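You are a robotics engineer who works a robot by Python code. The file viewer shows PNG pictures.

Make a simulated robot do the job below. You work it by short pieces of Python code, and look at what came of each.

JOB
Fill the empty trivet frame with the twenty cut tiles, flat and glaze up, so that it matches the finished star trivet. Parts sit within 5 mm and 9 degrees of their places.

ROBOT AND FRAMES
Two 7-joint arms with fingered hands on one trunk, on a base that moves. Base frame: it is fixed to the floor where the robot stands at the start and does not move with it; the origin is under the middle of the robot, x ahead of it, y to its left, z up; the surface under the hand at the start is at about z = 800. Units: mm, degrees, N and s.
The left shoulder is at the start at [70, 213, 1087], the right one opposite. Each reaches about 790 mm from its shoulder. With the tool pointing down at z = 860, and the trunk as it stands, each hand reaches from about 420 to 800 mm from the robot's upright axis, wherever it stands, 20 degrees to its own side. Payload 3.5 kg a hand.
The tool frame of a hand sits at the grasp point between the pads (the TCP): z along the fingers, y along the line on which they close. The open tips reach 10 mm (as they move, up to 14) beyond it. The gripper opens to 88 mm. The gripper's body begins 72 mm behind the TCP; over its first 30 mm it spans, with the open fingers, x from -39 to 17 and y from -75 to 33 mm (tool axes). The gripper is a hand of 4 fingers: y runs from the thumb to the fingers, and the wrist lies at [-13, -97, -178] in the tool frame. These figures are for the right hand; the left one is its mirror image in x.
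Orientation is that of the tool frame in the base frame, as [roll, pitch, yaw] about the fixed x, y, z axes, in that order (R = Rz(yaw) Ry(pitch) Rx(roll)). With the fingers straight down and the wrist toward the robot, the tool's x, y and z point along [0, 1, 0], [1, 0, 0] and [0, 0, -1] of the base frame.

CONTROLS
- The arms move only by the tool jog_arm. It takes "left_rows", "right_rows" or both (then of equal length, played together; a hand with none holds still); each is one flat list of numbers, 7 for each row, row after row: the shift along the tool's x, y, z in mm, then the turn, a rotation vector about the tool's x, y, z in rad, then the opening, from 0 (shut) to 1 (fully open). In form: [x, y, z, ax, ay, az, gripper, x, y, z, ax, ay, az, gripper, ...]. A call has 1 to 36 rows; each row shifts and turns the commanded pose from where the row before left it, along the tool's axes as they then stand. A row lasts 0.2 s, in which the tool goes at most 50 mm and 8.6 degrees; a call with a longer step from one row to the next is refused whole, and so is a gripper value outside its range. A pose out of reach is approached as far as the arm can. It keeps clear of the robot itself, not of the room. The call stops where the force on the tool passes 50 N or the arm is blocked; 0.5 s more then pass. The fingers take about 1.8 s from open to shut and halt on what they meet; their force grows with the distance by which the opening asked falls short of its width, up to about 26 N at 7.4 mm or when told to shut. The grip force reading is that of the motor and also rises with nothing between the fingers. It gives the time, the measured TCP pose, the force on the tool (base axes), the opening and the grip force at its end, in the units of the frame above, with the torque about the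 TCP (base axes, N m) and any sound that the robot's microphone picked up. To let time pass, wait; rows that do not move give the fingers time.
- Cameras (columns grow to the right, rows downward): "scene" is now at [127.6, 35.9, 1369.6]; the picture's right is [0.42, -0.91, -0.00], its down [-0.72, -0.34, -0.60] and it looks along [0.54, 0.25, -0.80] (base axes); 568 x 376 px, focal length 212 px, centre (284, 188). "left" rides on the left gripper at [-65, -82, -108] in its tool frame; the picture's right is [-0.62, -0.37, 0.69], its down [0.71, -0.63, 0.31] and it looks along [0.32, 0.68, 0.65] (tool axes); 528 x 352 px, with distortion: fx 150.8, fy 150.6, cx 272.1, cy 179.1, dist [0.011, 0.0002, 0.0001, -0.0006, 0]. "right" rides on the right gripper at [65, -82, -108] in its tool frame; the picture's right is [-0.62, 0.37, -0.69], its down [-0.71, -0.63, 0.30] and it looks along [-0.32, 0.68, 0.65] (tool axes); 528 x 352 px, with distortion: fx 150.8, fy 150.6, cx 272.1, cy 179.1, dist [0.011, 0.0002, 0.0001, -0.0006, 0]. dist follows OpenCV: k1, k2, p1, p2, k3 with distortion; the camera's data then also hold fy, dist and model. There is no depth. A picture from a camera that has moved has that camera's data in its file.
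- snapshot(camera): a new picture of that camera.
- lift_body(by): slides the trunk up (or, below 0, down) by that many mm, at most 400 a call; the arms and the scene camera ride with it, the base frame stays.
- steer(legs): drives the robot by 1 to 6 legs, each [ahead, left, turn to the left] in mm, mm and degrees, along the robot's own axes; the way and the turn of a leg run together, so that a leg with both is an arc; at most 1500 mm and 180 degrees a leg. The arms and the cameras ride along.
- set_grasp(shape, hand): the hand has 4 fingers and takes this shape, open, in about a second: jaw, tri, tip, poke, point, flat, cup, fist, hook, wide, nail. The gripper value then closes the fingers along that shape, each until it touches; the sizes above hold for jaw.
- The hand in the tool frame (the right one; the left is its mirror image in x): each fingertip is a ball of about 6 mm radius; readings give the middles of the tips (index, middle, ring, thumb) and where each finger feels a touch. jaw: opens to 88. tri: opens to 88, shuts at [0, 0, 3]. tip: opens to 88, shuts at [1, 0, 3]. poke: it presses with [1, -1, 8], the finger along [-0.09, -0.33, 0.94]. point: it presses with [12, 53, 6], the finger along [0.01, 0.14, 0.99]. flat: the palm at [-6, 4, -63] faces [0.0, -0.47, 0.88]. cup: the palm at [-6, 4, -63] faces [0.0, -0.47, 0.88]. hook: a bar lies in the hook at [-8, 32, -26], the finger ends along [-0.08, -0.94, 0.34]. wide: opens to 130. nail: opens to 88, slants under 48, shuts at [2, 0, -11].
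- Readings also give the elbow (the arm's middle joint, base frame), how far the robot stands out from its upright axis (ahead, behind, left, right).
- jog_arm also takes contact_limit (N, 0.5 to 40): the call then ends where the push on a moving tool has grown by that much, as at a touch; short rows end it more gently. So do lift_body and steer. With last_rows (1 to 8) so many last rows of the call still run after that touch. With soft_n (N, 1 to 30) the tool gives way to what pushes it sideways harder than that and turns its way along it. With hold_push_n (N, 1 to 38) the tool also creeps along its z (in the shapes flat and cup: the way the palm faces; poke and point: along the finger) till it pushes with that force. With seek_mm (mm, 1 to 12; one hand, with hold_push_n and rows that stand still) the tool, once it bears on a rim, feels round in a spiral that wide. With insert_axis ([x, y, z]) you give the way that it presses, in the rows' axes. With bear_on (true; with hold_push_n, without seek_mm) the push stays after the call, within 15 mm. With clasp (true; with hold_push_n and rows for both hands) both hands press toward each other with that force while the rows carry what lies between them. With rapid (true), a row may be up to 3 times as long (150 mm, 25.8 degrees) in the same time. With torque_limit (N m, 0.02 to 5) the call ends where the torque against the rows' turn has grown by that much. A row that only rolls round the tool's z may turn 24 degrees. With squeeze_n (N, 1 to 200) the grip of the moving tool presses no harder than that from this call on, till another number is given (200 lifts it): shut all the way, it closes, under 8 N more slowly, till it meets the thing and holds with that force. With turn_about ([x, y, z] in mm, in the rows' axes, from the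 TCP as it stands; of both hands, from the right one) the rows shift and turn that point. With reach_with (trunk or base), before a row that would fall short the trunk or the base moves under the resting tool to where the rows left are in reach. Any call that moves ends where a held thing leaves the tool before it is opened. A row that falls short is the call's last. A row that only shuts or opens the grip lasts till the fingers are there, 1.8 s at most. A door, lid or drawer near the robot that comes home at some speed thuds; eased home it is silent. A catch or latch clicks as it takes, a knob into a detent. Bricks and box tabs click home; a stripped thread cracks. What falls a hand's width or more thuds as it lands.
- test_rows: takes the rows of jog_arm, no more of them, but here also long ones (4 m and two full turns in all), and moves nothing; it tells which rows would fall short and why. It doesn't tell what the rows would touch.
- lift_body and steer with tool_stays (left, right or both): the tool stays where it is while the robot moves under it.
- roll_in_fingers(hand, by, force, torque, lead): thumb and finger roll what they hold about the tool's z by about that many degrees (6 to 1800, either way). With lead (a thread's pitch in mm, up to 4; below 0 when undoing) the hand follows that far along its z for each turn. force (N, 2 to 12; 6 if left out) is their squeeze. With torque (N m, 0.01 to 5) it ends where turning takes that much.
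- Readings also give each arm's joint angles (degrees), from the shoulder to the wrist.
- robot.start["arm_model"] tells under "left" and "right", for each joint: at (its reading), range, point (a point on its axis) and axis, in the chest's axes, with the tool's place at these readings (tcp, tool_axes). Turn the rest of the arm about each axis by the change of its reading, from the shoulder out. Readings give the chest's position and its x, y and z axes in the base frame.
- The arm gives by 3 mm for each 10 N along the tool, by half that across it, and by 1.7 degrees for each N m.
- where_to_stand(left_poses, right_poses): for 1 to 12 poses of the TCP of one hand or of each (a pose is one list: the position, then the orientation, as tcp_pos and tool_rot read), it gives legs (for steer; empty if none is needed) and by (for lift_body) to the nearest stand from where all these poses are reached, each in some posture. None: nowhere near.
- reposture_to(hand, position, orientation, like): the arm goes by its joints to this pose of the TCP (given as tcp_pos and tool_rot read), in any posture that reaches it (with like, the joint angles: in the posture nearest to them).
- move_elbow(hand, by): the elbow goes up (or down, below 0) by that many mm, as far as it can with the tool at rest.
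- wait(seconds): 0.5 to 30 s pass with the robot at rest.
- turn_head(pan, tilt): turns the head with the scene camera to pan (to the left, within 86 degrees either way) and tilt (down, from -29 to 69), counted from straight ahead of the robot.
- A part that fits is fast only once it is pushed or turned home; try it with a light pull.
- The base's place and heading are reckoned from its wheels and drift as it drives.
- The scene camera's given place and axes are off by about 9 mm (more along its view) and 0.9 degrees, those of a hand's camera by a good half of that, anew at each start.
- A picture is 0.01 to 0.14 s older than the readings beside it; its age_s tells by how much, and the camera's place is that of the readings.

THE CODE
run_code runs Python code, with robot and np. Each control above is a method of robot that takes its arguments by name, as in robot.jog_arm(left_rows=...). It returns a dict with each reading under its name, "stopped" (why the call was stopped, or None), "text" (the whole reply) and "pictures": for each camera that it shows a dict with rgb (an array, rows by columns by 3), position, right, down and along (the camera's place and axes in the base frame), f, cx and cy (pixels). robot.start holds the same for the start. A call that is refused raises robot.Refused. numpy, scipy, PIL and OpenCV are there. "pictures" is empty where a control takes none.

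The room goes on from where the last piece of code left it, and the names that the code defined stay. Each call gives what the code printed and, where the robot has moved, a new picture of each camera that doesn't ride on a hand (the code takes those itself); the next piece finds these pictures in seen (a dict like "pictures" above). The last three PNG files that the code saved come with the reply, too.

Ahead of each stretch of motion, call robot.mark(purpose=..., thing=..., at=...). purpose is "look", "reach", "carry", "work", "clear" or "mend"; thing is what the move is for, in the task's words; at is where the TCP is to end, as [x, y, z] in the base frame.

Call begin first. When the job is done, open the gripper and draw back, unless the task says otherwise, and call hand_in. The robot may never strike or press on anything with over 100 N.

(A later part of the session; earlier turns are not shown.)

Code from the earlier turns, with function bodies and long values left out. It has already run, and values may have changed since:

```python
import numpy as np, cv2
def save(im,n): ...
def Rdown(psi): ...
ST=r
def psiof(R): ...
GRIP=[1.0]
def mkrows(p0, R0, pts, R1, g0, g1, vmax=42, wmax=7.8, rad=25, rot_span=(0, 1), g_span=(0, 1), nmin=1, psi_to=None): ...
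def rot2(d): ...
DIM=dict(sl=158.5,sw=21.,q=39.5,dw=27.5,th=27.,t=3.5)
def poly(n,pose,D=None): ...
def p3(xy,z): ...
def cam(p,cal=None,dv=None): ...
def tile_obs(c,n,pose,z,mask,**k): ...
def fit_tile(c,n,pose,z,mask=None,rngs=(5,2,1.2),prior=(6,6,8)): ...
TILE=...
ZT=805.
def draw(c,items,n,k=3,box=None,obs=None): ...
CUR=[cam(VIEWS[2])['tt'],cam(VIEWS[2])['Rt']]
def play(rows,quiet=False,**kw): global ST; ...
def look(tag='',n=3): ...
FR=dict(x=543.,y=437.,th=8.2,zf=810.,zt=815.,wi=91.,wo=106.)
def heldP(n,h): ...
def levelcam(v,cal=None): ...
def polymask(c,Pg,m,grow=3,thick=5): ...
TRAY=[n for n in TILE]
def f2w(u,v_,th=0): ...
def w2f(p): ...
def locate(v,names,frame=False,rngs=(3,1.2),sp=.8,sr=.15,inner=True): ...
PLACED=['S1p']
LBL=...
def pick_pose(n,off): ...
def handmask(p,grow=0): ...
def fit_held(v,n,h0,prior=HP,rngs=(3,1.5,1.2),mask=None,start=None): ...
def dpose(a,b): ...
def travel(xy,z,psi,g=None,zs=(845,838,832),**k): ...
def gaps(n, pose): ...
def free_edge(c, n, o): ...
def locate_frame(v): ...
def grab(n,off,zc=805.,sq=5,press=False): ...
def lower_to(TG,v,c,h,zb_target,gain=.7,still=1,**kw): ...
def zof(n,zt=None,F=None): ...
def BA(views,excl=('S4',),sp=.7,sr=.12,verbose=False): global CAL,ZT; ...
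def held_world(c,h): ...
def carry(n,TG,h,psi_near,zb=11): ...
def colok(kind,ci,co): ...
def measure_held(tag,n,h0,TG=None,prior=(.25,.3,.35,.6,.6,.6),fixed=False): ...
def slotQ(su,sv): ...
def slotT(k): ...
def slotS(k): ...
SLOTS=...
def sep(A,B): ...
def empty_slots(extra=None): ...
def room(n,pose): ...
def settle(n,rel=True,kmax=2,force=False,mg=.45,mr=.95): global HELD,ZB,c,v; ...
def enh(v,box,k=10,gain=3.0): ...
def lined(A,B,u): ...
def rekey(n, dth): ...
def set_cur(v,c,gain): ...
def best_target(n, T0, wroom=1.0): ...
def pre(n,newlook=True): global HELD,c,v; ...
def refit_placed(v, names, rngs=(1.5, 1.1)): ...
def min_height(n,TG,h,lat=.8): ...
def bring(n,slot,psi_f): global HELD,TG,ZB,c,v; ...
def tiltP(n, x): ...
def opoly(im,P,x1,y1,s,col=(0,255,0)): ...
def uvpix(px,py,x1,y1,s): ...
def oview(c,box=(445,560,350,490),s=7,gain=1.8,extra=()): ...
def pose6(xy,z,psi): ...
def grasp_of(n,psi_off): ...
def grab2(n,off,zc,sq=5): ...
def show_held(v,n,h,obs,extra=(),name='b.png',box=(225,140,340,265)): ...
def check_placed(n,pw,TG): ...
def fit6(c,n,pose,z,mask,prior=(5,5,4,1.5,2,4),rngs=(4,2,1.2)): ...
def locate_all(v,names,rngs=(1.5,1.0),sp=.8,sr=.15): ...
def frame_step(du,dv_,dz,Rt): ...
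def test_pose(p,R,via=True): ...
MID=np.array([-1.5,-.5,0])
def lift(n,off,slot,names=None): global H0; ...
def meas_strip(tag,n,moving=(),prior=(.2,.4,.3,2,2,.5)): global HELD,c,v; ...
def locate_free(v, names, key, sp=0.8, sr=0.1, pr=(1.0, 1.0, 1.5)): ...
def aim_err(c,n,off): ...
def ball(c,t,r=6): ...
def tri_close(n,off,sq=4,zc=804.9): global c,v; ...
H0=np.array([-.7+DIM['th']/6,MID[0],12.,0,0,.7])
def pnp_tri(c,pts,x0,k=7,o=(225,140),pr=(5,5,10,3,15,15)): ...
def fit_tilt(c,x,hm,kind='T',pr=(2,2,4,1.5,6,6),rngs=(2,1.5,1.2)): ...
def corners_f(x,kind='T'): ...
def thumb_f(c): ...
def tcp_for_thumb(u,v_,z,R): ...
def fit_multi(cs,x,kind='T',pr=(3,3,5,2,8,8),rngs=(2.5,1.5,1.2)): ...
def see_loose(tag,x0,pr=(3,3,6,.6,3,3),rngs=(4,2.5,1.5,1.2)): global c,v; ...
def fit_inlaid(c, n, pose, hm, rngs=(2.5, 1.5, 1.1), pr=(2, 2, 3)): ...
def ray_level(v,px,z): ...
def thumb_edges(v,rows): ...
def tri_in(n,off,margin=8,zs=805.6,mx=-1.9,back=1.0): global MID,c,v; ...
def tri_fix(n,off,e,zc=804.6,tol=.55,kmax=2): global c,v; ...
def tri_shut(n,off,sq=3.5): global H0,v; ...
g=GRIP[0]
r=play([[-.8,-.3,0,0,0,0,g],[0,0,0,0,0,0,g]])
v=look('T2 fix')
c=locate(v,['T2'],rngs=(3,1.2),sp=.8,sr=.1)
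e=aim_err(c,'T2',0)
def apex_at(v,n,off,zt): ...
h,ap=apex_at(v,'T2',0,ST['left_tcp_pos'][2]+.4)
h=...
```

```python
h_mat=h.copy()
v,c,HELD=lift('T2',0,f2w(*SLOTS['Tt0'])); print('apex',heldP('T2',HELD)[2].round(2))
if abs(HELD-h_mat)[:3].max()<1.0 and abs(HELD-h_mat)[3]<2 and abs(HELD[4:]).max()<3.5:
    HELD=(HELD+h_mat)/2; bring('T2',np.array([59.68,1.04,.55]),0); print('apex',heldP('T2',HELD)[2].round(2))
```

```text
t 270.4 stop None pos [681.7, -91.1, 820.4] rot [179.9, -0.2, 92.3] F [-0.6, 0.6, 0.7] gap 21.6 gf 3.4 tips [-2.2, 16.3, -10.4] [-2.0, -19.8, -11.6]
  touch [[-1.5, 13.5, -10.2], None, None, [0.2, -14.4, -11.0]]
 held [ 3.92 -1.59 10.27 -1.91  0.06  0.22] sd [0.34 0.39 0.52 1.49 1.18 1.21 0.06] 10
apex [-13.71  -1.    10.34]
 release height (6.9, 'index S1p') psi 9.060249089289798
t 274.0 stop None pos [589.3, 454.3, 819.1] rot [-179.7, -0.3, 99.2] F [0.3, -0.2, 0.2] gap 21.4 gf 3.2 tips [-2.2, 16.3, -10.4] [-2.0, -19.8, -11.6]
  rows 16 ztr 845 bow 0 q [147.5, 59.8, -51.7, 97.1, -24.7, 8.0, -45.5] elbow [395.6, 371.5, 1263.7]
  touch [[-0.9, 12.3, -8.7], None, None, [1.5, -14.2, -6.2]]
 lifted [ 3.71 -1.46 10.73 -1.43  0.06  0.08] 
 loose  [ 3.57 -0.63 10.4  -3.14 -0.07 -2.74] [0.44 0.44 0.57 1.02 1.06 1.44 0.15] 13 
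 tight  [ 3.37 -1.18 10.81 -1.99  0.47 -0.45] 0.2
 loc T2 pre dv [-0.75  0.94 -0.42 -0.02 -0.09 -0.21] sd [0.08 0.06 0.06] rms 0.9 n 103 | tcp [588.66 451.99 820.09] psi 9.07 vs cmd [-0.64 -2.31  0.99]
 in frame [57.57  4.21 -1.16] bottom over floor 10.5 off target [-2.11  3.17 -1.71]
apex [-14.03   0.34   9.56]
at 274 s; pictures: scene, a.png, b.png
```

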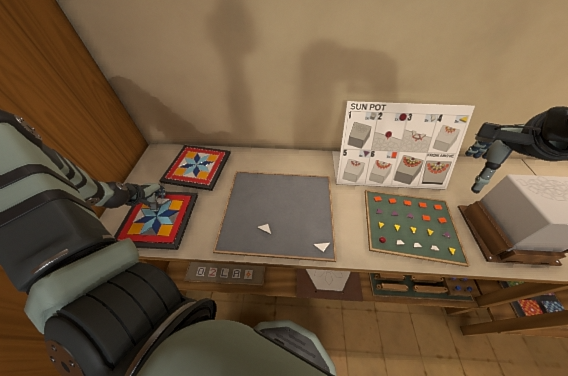

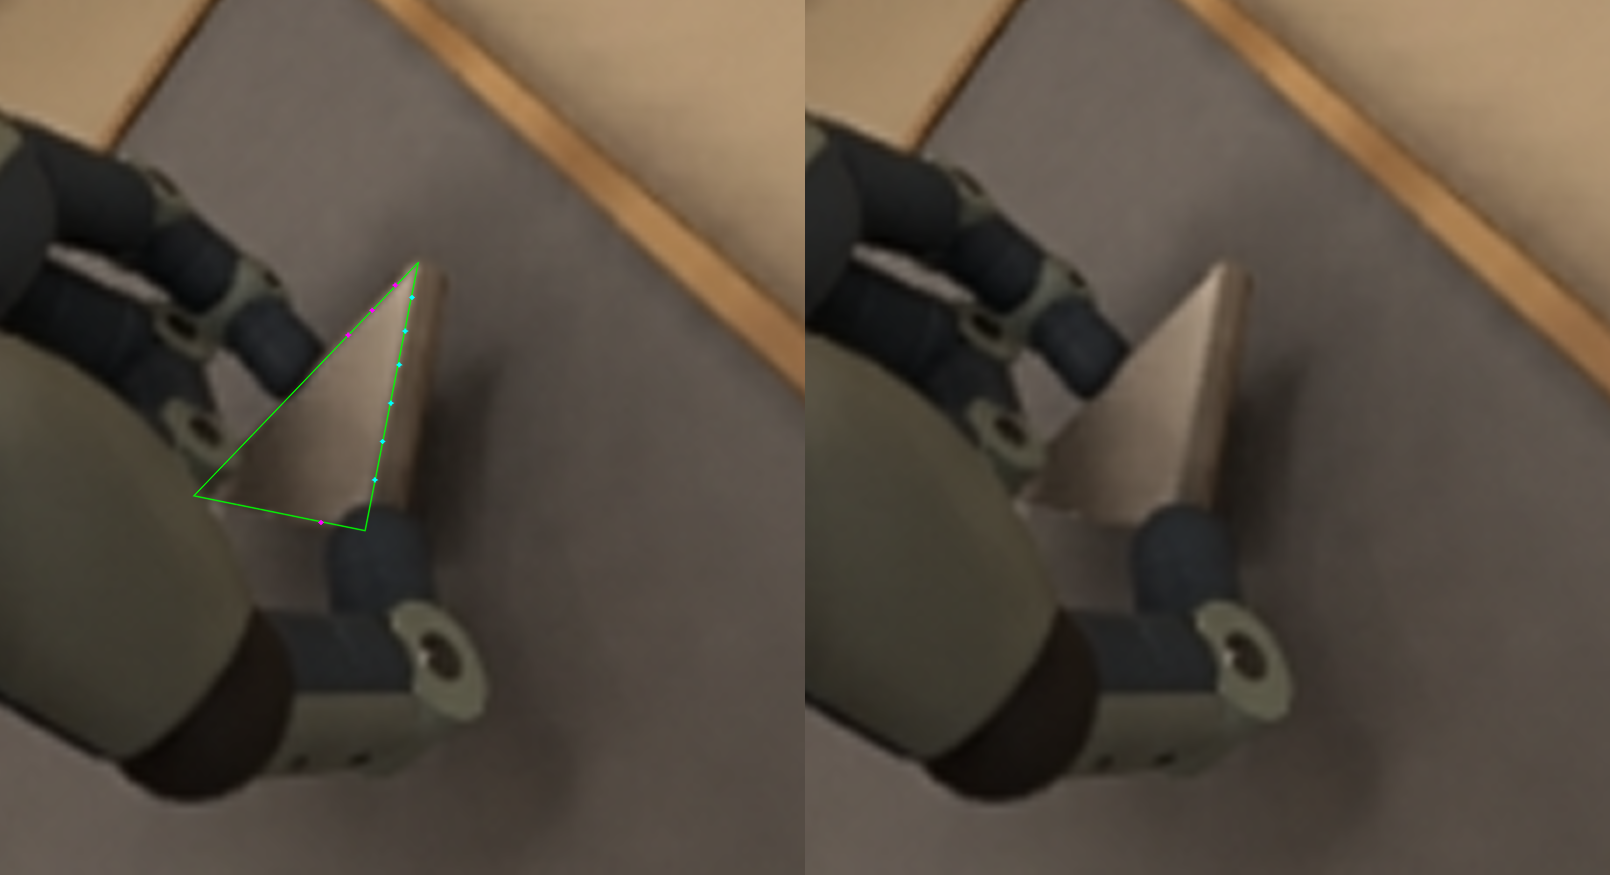

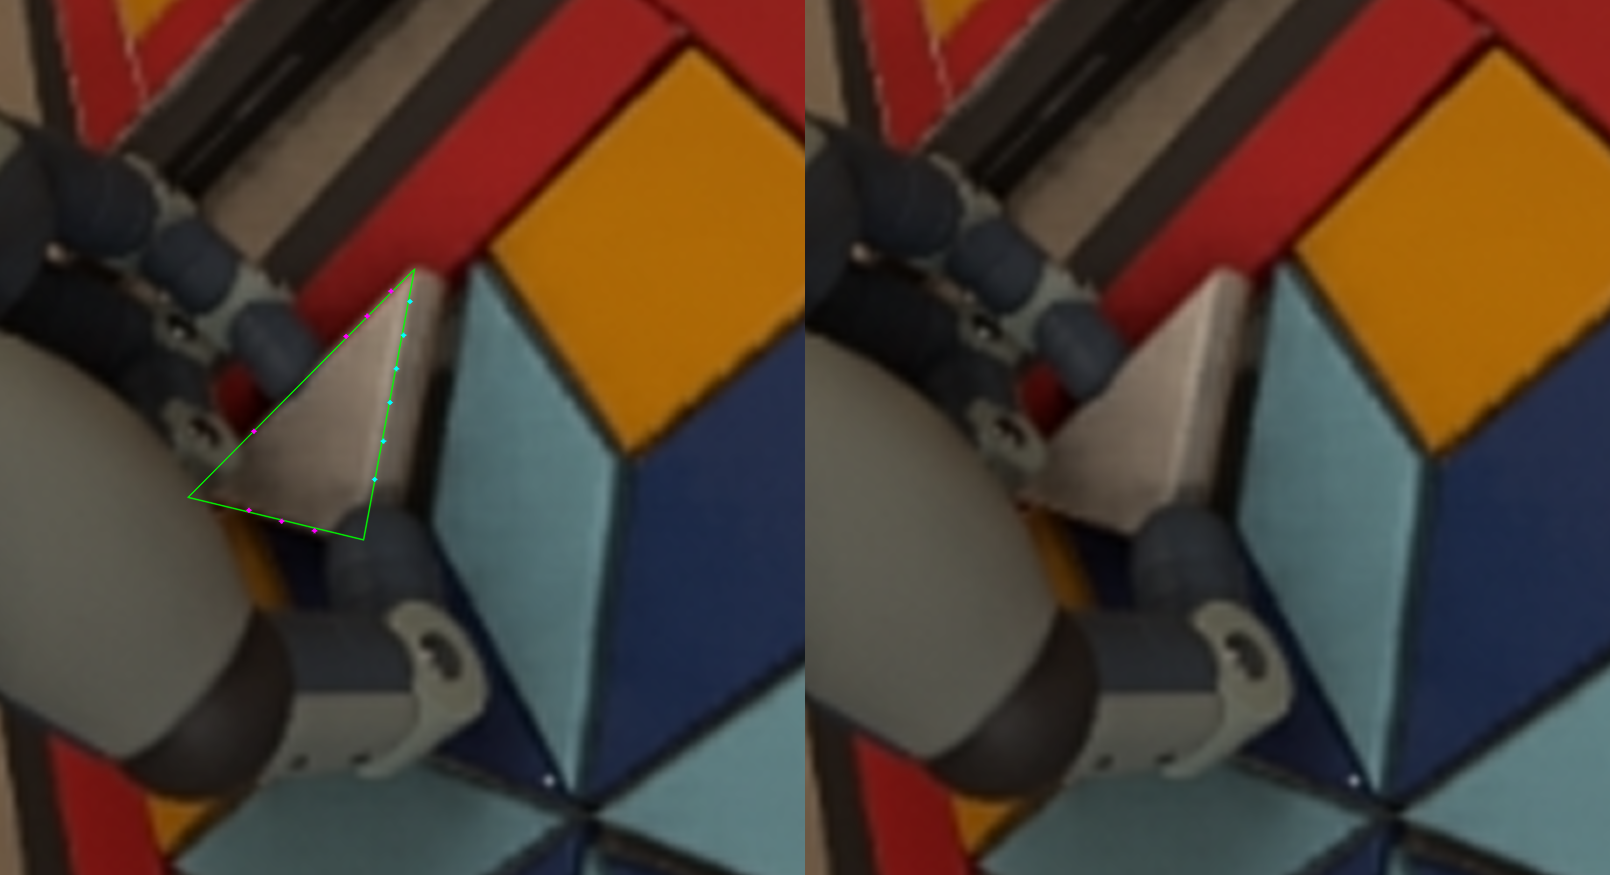

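```python
v0=v; v=look('T2 pre2',n=2); v['dv']=v0['dv']
print('picture change',np.abs(v['rgb'][170:225,250:290].astype(float)-v0['rgb'][170:225,250:290]).mean())
for pr in ((.35,3,3,4,1.3,1.6),(.3,3,3,4,4,8)):
    h,obs,sd=fit_held(v,'T2',np.array([3.55,-1,10.5,-2,0,-2.]),prior=pr,start=HELD,rngs=(2,1.2)); print(h.round(2),sd.round(2),heldP('T2',h).round(1).tolist())
show_held(v,'T2',h,obs)
```

```text
picture change 0.7181818181818181
[ 3.3  -0.76 10.67 -3.55 -0.41 -3.09] [0.37 0.37 0.49 0.96 1.04 1.18 0.14] [[10.4, -27.7, 11.3], [13.7, 25.1, 11.0], [-14.3, 0.3, 9.7]]
[ 3.38 -0.6  10.49 -4.2  -0.99 -4.15] [0.32 0.35 0.46 1.25 1.51 1.74 0.14] [[10.2, -27.6, 11.6], [14.1, 25.2, 10.7], [-14.2, 0.7, 9.2]]
at 274 s; pictures: b.png
```

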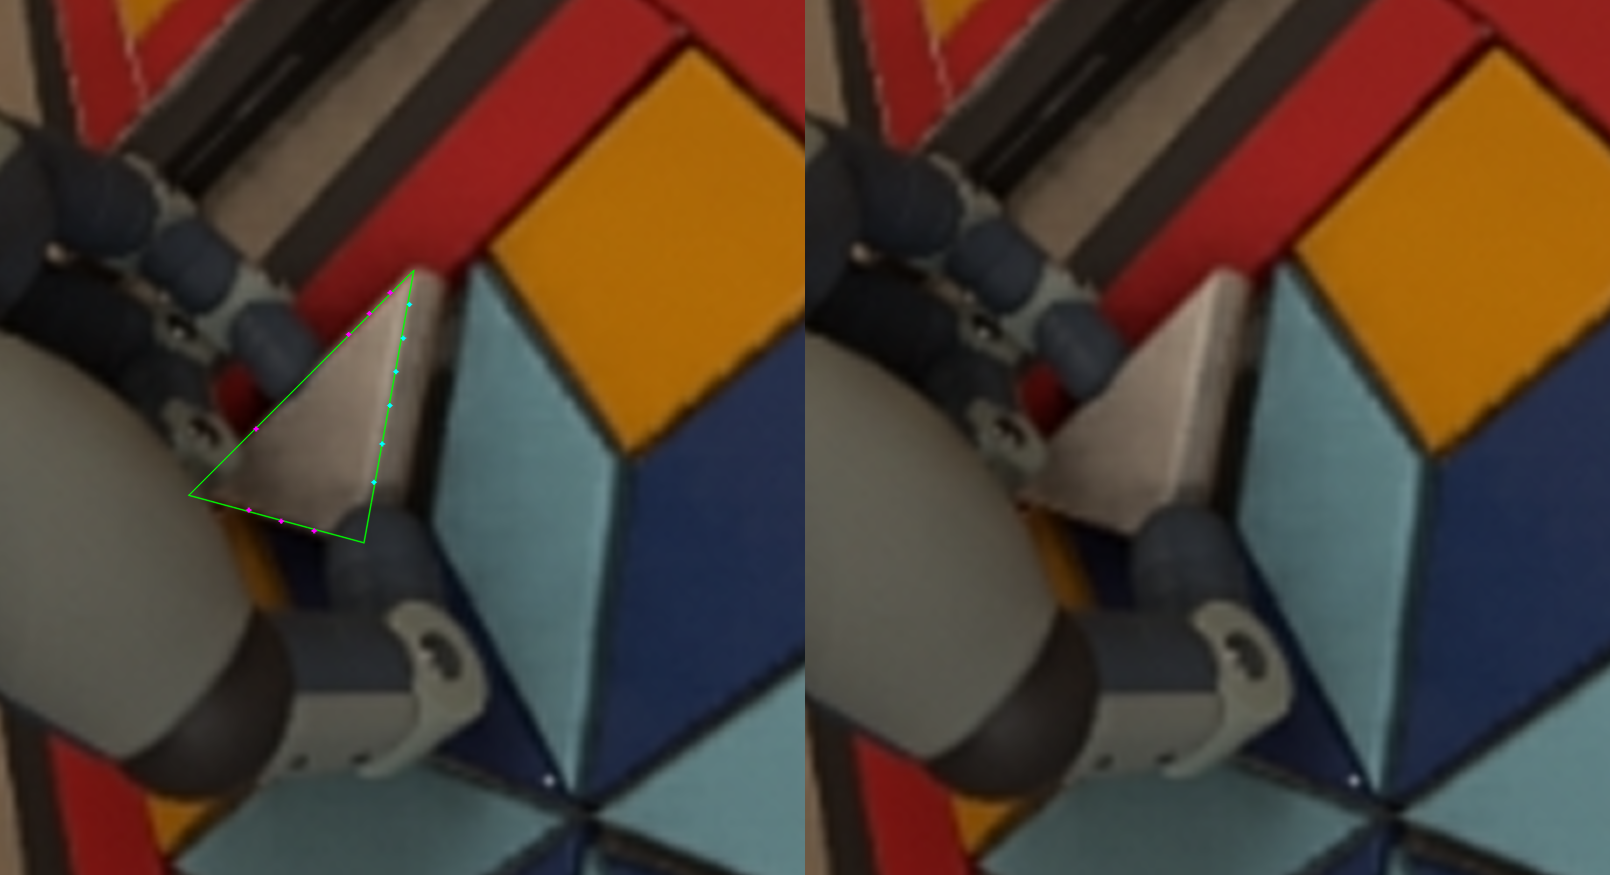

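```python
HELD=np.array([3.35,-.68,10.55,-3.8,-.6,-3.6]); v['mask']=polymask(levelcam(v),heldP('T2',HELD),handmask(v),grow=1,thick=7)
c=locate_frame(v); c2,_=locate_all(v,PLACED)
for k in ('L1p','B1p','S1p'):
    o=[a for a in tile_obs(c,k,TILE[k],zof(k),v['mask'],rng=1.5) if free_edge(c,k,a)]; print(k,[(a['e'],round(a['d'],2)) for a in o])
for cx in (c,c2): pw,zb,_=held_world(cx,HELD); print(w2f(pw).round(2),round(zb-FR['zf'],2))
TG=best_target('T2',f2w(59.68,1.04,.55)); print(w2f(TG).round(2))
save(oview(c,box=(545,640,395,490),s=9,gain=2.),'a.png')
```

```text
loc T2 pre2 dv [-0.74  0.93 -0.41 -0.02 -0.09 -0.21] sd [0.08 0.06 0.06] rms 0.89 n 101 | tcp [588.67 451.99 820.09] psi 9.06 vs cmd [ 0.01 -0.    0.01]
 loc all dv [-0.75  1.03 -0.39 -0.11 -0.06 -0.19] sd [0.04 0.05 0.06] rms 1.09 208 tcp [588.66 452.08 820.11] 9.08
L1p [(3, np.float64(-0.2))]
B1p []
S1p [(0, np.float64(-0.1)), (0, np.float64(0.0)), (0, np.float64(0.0)), (0, np.float64(0.0)), (0, np.float64(0.0)), (0, np.float64(0.1)), (0, np.float64(0.1))]
[57.43  4.1  -1.83] 10.66
[57.44  4.21 -1.81] 10.68
 target shift [-0.01  0.15  0.04] gaps {'S1p': 1.3, 'L1p': 1.4, 'B1p': 1.5, 'Q3p': 4.2, 'Q2p': 2.4} room {}
[59.67  1.19  0.59]
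at 274 s; pictures: a.png
```

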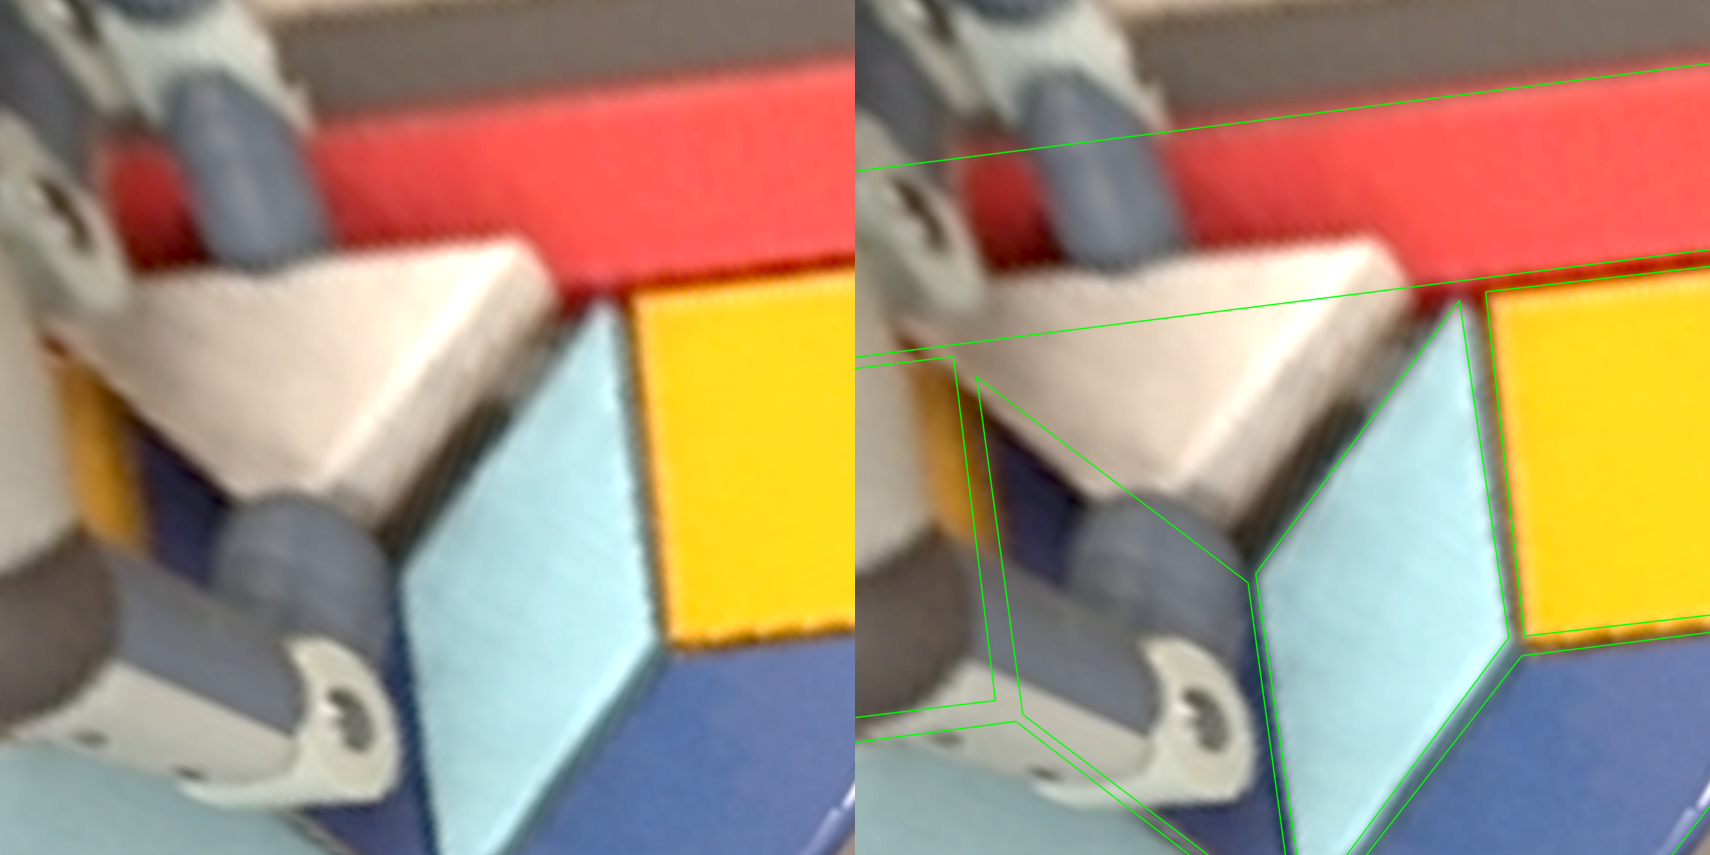

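```python
def tri_lower(TG,v,c,h,zb_t,gain=.6,sq=2):
    set_cur(v,c,gain); pw,zb,Rw=held_world(c,h); dpsi=(TG[2]-pw[2]+45)%90-45
    off=pw[:2]-c['tt'][:2]; xy=TG[:2]-rot2(dpsi)@off; z=c['tt'][2]+FR['zf']+zb_t-zb; g=GRIP[0]
    pts=[[xy[0],xy[1],z]]
    if CUR[0][2]-z>2: pts=[[xy[0],xy[1],max(z+2.3,CUR[0][2]-2)]]+pts
    rows=mkrows(CUR[0],CUR[1],pts,Rdown(psiof(c['Rt'])+dpsi),g,g,vmax=4,rad=1.,rot_span=(0,.5))
    return play(np.r_[rows,[[0,0,0,0,0,0,g]]],squeeze_n=sq)
def tri_meas(tag,n,pr=(.3,.5,.6,1.5,1.5,2.5)):
    global v,c,HELD
    v=look(tag); h,obs,sd=fit_held(v,n,HELD,prior=pr,rngs=(2.5,1.5,1.1)); print(' held',h.round(2),'chg',(h-HELD).round(2),None if sd is None else sd[-1].round(2),len(obs),'apex',heldP(n,h)[2].round(1)); HELD=h
    v['mask']=polymask(levelcam(v),heldP(n,h),handmask(v),grow=1,thick=7); v['hobs']=obs; v['h']=h
    c=locate_frame(v); CUR[:]=[c['tt'],c['Rt']]
    pw,zb,Rw=held_world(c,HELD); print(' in frame',w2f(pw).round(2),'zb',round(zb-FR['zf'],2),'tcp over floor',round(c['tt'][2]-FR['zf'],2),'off',dpose(pw,TG).round(2),gaps(n,pw),ST.get('left_touch'))
    show_held(v,n,h,obs); return pw
v['cmd']=v0['cmd']
r=tri_lower(TG,v,c,HELD,7.4)
pw=tri_meas('T2 low','T2')
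```

```text
t 275.5 stop stopped in row 3 (left hand): the held thing left the tool; the commanded pose is now the measured one pos [590.7, 447.9, 817.8] rot [180.0, 0.3, 101.7] F [-0.5, 0.1, -0.5] gap 11.9 gf 0.0 tips [-3.0, 9.4, -10.6] [-1.9, -13.6, -12.6]
 held [ 3.35 -0.68 10.55 -3.8  -0.6  -3.6 ] chg [0. 0. 0. 0. 0. 0.] None 2 apex [-14.2   0.5   9.4]
 loc T2 low dv [-0.24 -1.81 -1.08  0.13 -0.09 -0.14] sd [0.11 0.05 0.07] rms 0.8 n 105 | tcp [590.94 447.46 817.21] psi 11.59 vs cmd [ 0.24 -0.44 -0.59]
 in frame [59.1  -0.45  0.72] zb 7.8 tcp over floor 4.74 off [-0.58 -1.65  0.14] {'S1p': 1.9, 'L1p': -0.1, 'B1p': 2.3, 'Q3p': 2.6, 'Q2p': 4.0} None
at 276 s; pictures: scene, b.png
```

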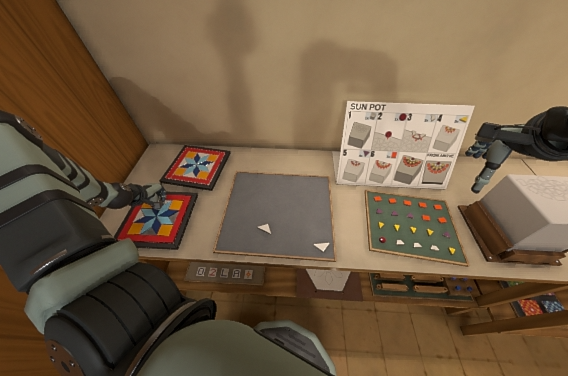

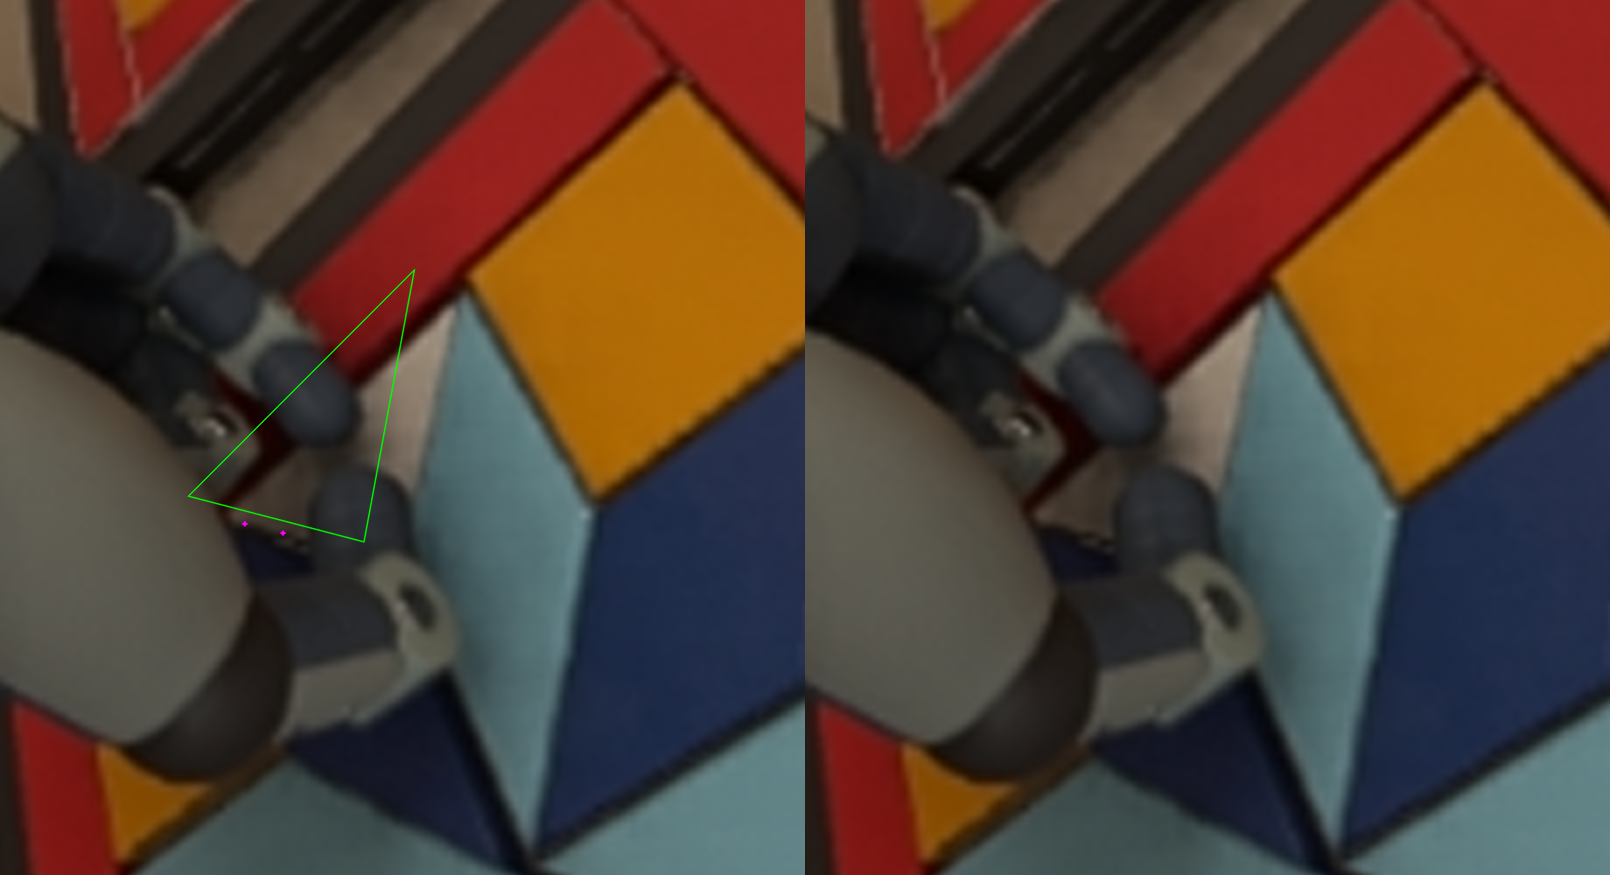

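```python
v=look('T2 in',n=6); v['mask']=polymask(cam(v),p3(poly('T2',TG),zof('p')),handmask(v),grow=2,thick=0); c=locate_frame(v); CUR[:]=[c['tt'],c['Rt']]
pose,obs=fit_inlaid(c,'T2',f2w(59,0.6,.3),handmask(v),rngs=(2,1.5,1.1)); print(w2f(pose).round(2),len(obs),gaps('T2',pose),ST['left_finger_gap'])
TILE['T2p']=pose; PLACED.append('T2p')
save(oview(c,box=(555,635,405,490),s=11,gain=2.4),'a.png')
```

```text
loc T2 in dv [-0.23 -1.82 -1.09  0.12 -0.08 -0.14] sd [0.11 0.05 0.07] rms 0.79 n 105 | tcp [590.94 447.45 817.2 ] psi 11.59 vs cmd [ 0.01 -0.   -0.01]
[56.95  0.35  0.08] 10 {'S1p': 4.3, 'L1p': -1.3, 'B1p': 0.0, 'Q3p': 3.3, 'Q2p': 3.3} 11.9
at 276 s; pictures: a.png
```

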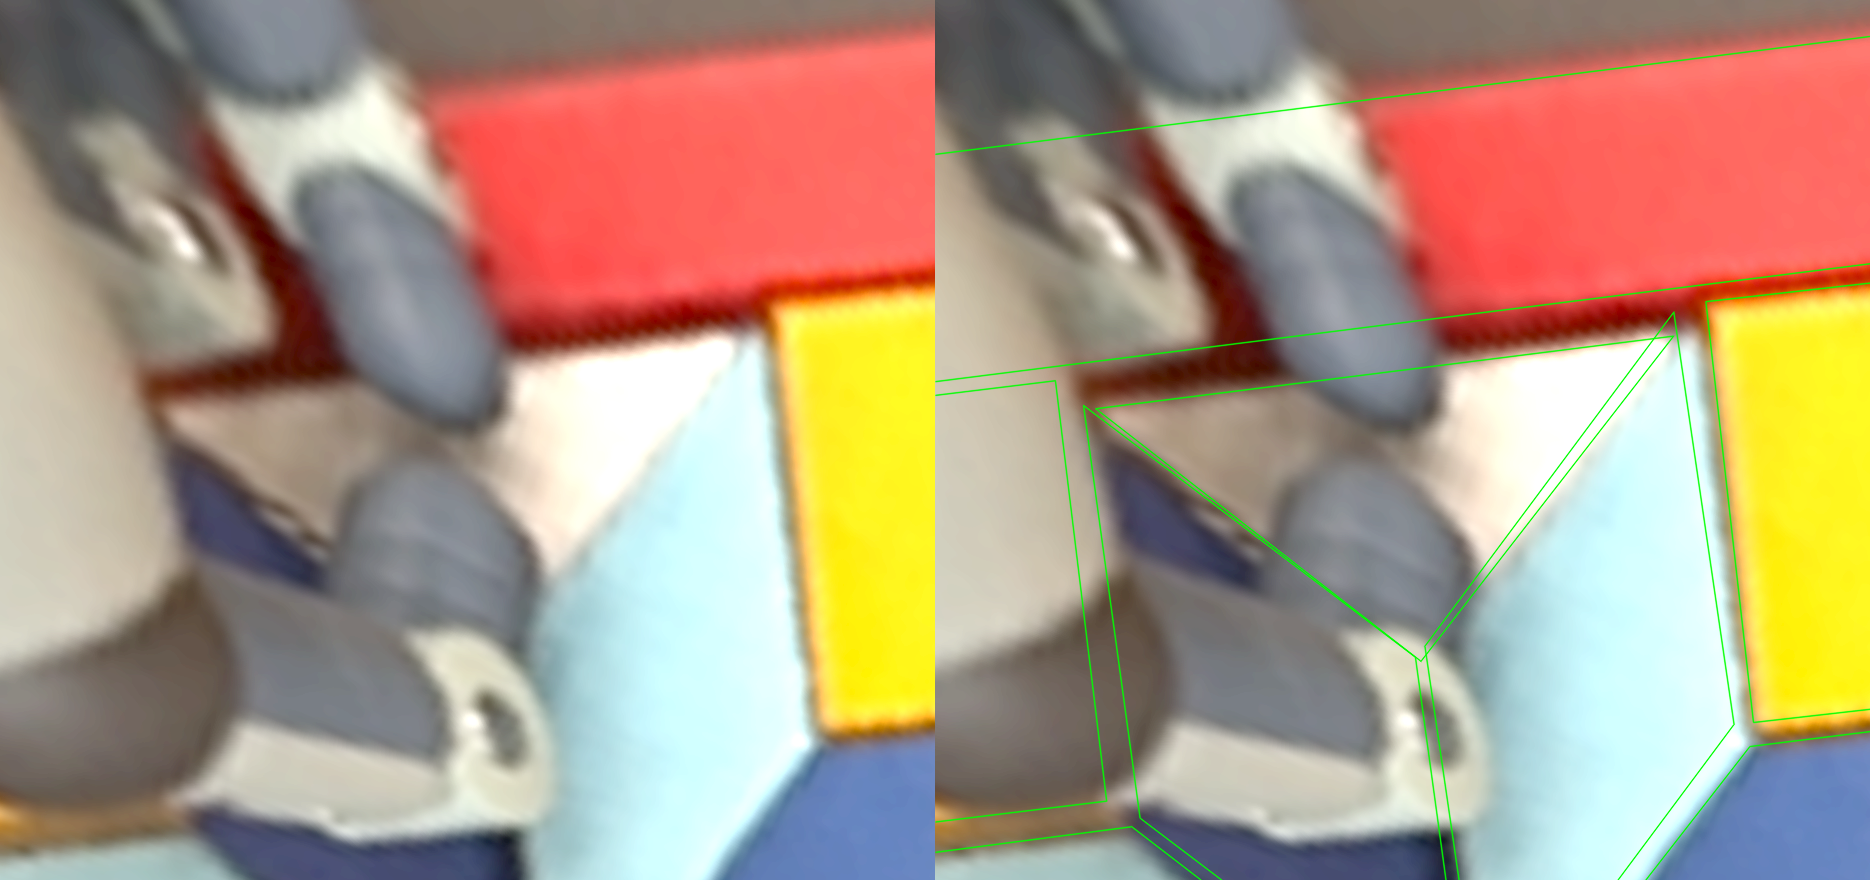

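```python
hm=handmask(v)
for k,g0 in (('L1p',[34.4,-14.6,68.7]),('B2p',None),('Q3p',None),('L2p',None),('S4p',None),('Q1p',None)):
    p0=TILE[k] if g0 is None else f2w(*g0)
    if k=='L1p': pose,o=fit_inlaid(c,k,p0,hm,rngs=(1.5,1.1),pr=(.7,.7,1))
    else: pose,o,sd=fit_tile(c,k,p0,zof(k),hm,rngs=(1.5,1.1),prior=(1,1,1.5))
    print(k,w2f(pose).round(2),dpose(pose,TILE[k]).round(2),len(o),sorted({a['e'] for a in o}))
    if k=='L1p': TILE[k]=pose
save(oview(c,box=(470,640,335,490),s=6,gain=2.),'b.png')
for k in ('Tt2','Tt3'):
    T=best_target('T3',f2w(*SLOTS[k])); print(k,w2f(T).round(2))
```

```text
L1p [ 33.8  -14.87  67.08] [-1.57 -1.17 -1.65] 21 [0, 1, 2, 3]
B2p [ 14.43 -33.65  22.63] [-0.11  0.28  0.12] 20 [0, 1, 2, 3]
Q3p [ 50.16 -48.48  -0.63] [ 1.06 -0.04 -0.01] 12 [1, 2, 3]
L2p [-13.96 -34.47 -22.61] [-0.03 -0.39 -0.42] 28 [0, 1, 2, 3]
S4p [ 10.3  -79.63  89.65] [-0.4   0.11  0.17] 59 [0, 2, 3]
Q1p [-48.87 -49.24  -0.07] [ 0.33 -0.14 -0.07] 26 [0, 1, 3]
 target shift [-0.35  0.04  0.35] gaps {'L3p': 1.1, 'B4p': 1.1, 'Q1p': 3.4, 'Q4p': 2.2, 'S2p': 1.0} room {}
Tt2 [-59.65   0.04 180.35]
 target shift [ 0.43  0.37 -0.18] gaps {'B2p': 1.7, 'L2p': 1.6, 'Q3p': 2.8, 'Q1p': 3.9, 'S4p': 1.5} room {}
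Tt3 [  0.43 -58.93 269.82]
at 276 s; pictures: b.png
```

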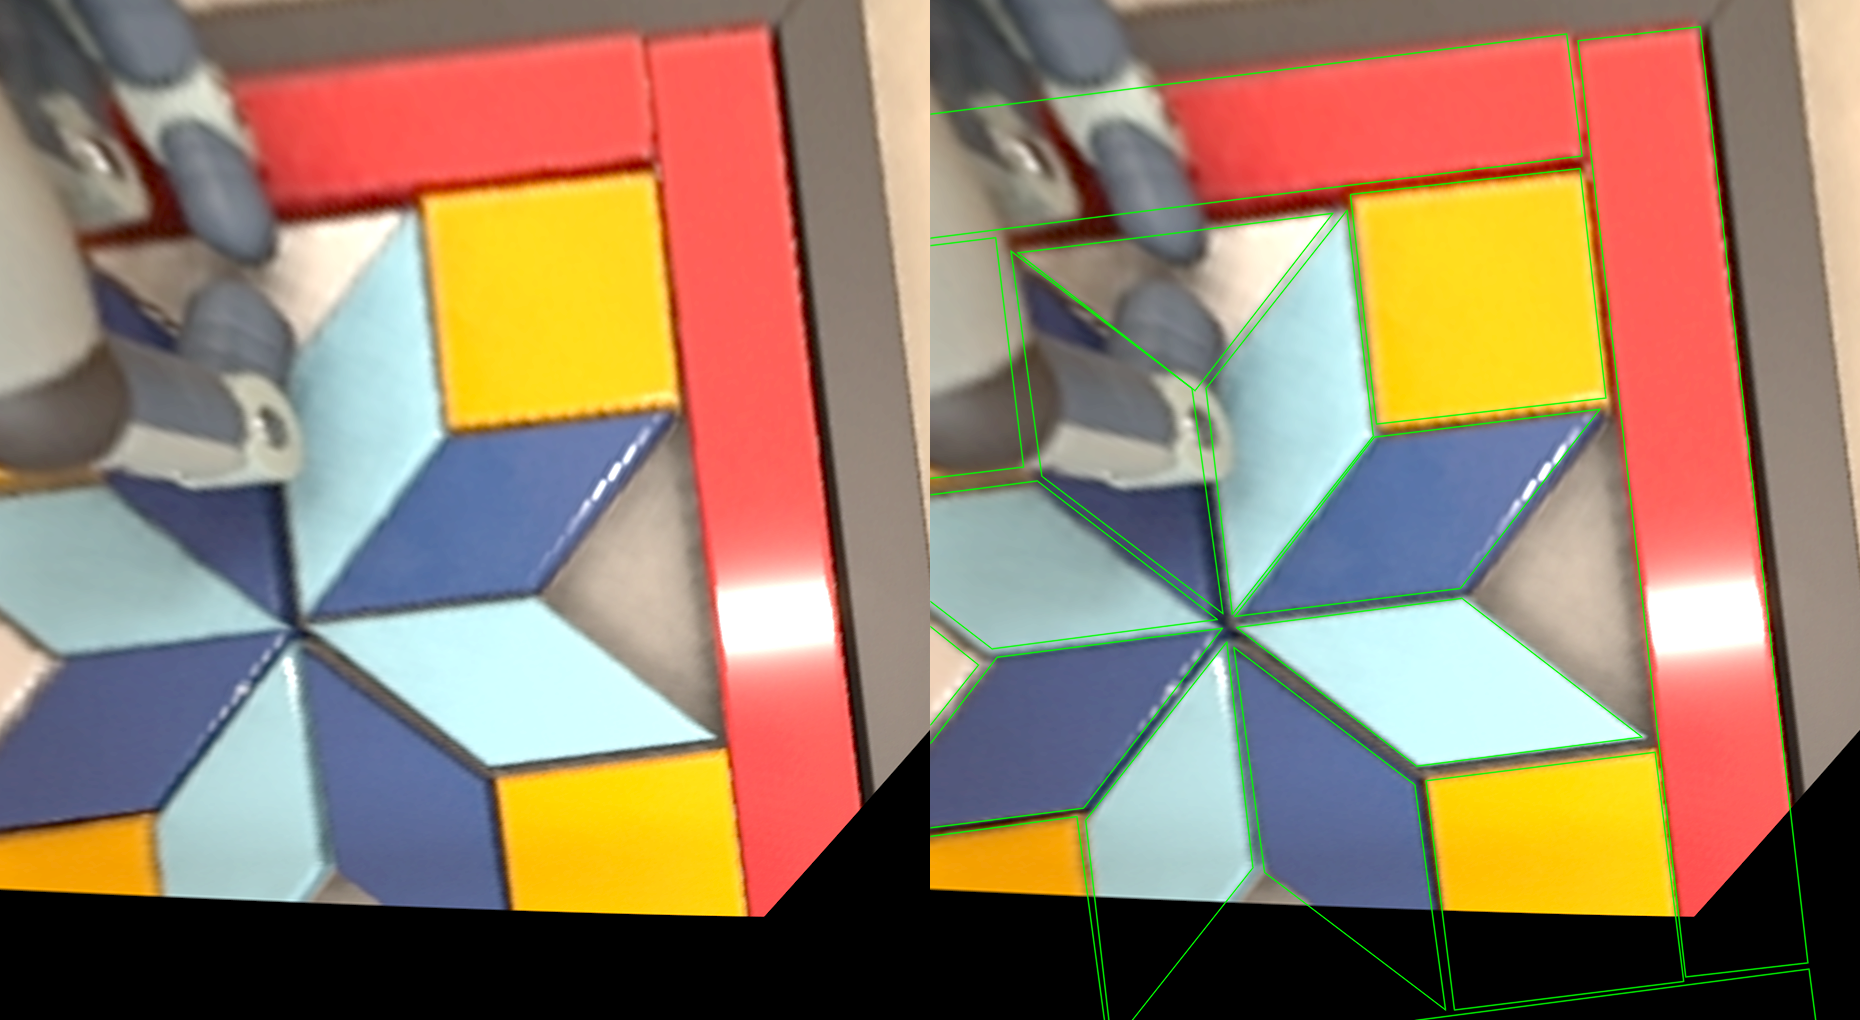

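```python
GRIP[0]=ST['left_finger_gap']/88; TILE['S4p']=f2w(10.5,-79.68,89.6); TILE['L2p']=f2w(-13.95,-34.25,-22.4)
e=tri_in('T4',0,zs=804.8,mx=-2.1,back=1.0)
h,ap=apex_at(v,'T4',0,(ST['left_tcp_pos'][2]+.3+c['tt'][2])/2); print(h.round(2),ap.round(2))
```

```text
t 279.5 stop None pos [528.1, -119.2, 822.0] rot [-179.8, 0.1, 105.3] F [-0.3, -0.2, -0.1] gap 34.1 gf 0.0 tips [-1.8, 22.7, -10.2] [-0.6, -24.0, -11.3]
  rows 16 ztr 845 bow 0 q [109.2, -17.8, 45.4, 109.9, 70.2, 14.4, 65.6] elbow [469.7, -39.6, 1234.7]
 loc T4 above dv [-0.19 -0.17 -0.95 -0.01  0.    0.  ] sd [0.43 0.51 0.67] rms 0.46 n 9 | tcp [ 527.1  -120.68  820.95] psi 15.27 vs cmd [ 2.99 -0.89  0.95]
 free loc dv [-0.05 -0.03 -1.1  -0.01  0.    0.  ] sd [0.65 0.67 0.79] tcp [ 527.24 -120.54  820.8 ] {'T4': array([ 0.08,  0.04, -0.15])}
 hand off aim (fwd,left) [ 2.74 -1.58] z 820.8 dpsi 0.05 fk z 822.0
t 280.7 stop None pos [523.1, -119.5, 806.2] rot [-179.9, 0.1, 105.3] F [-0.3, -0.2, -0.2] gap 34.1 gf 0.0 tips [-1.8, 22.7, -10.2] [-0.6, -24.0, -11.3]
None
 loc T4 above dv [ 0.74  0.02 -0.35 -0.    0.01 -0.01] sd [0.44 0.49 0.57] rms 0.61 n 9 | tcp [ 521.69 -119.63  806.23] psi 15.2 vs cmd [-2.5   0.1   1.43]
 free loc dv [ 0.37  0.11 -0.57 -0.01  0.01 -0.  ] sd [0.7  0.66 0.65] tcp [ 521.31 -119.54  806.01] {'T4': array([-0.59, -0.17,  0.73])}
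 hand off aim (fwd,left) [-2.07  1.03] z 806.01 dpsi -0.74 fk z 806.2
[ 6.87 -2.97  9.86  1.08  0.04 -0.04] [-10.78  -3.3    9.85]
at 281 s; pictures: scene, a.png
```

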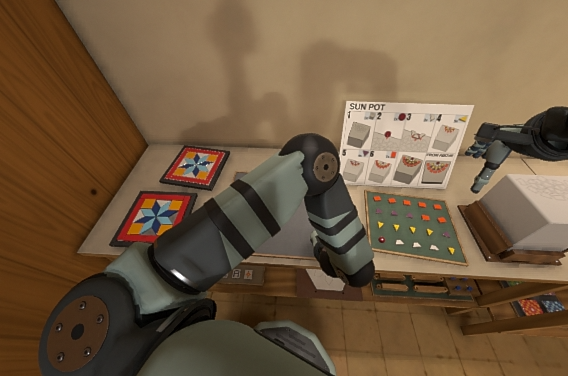

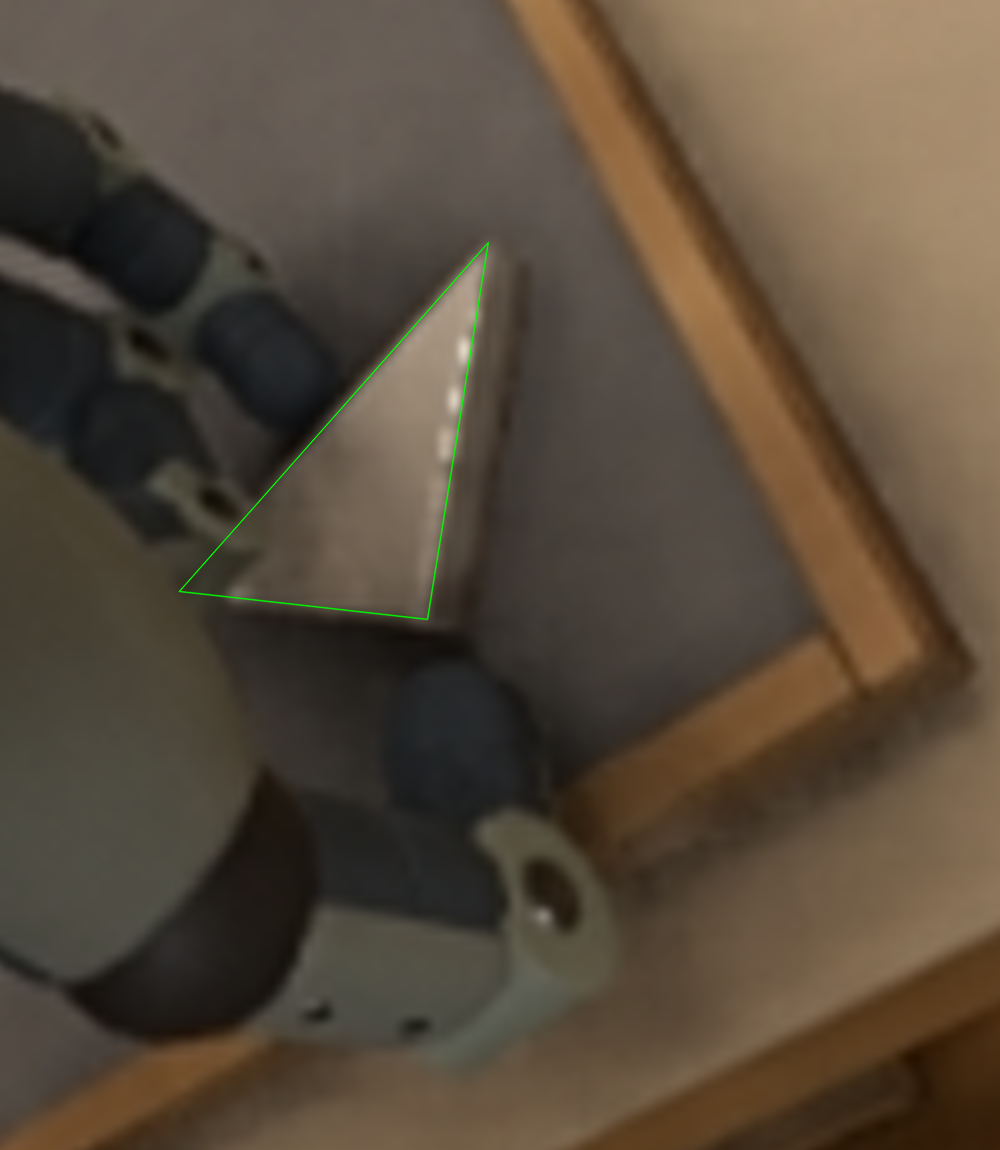

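```python
def tri_step(n,off,d):
    global v,c
    g=GRIP[0]; CUR[:]=[c['tt'],c['Rt']]
    r=play([list(d)+[0,0,0,g],[0,0,0,0,0,0,g]]); print(r.get('left_touch'))
    v=look(n+' fix'); v['dv']=np.zeros(6); c=locate(v,[n],rngs=(3,1.2),sp=.8,sr=.1)
    zt=(ST['left_tcp_pos'][2]+.3+c['tt'][2])/2; h,ap=apex_at(v,n,off,zt); print(' z',round(zt,2),h.round(2),'apex',ap.round(2)); return zt,h,ap
zt,h,ap=tri_step('T4',0,[-1.2,1.6,2.2])
if -2.75<ap[1]<-1.5 and zt<804.5: h=tri_shut('T4',0,sq=3.5)
```

```text
t 281.3 stop None pos [525.0, -119.4, 804.8] rot [-179.9, 0.1, 105.2] F [0.1, 0.1, 2.8] gap 34.0 gf 0.1 tips [-1.8, 22.7, -10.2] [-1.2, -23.3, -12.1]
[[-3.8, 21.0, -3.7], None, None, [0.2, -30.4, -6.9]]
 loc T4 fix dv [-0.85  0.14 -1.74 -0.01  0.01 -0.  ] sd [0.5  0.6  0.74] rms 0.63 n 8 | tcp [ 523.52 -120.66  804.18] psi 15.27 vs cmd [ 0.35 -0.38  0.38]
 z 804.64 [ 5.25 -1.23 11.49  1.1   0.05 -0.11] apex [-12.39  -1.57  11.46]
at 281 s; pictures: scene
```

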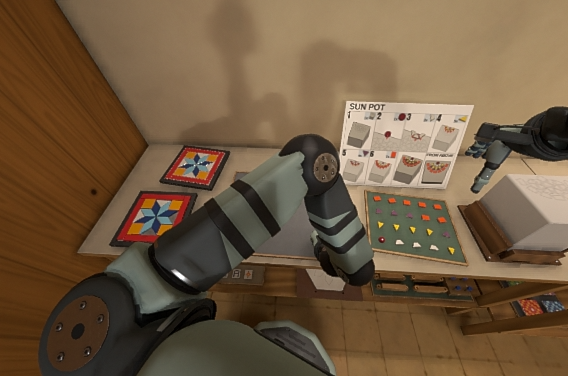

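```python
h=tri_shut('T4',0,sq=3.5)
```

```text
t 282.4 stop None pos [524.9, -120.2, 803.5] rot [-179.9, 0.1, 105.2] F [0.8, -0.1, 0.1] gap 25.4 gf 3.7 tips [-1.8, 16.8, -11.1] [-0.8, -20.4, -11.8]
  touch [[-2.1, 12.2, -10.2], None, None, [-0.6, -15.4, -12.3]]
 on mat [ 2.97 -1.12 12.12 -0.23  0.09 -0.14] 14 apex [-14.67  -1.05  12.08]
at 282 s; pictures: scene, b.png
```

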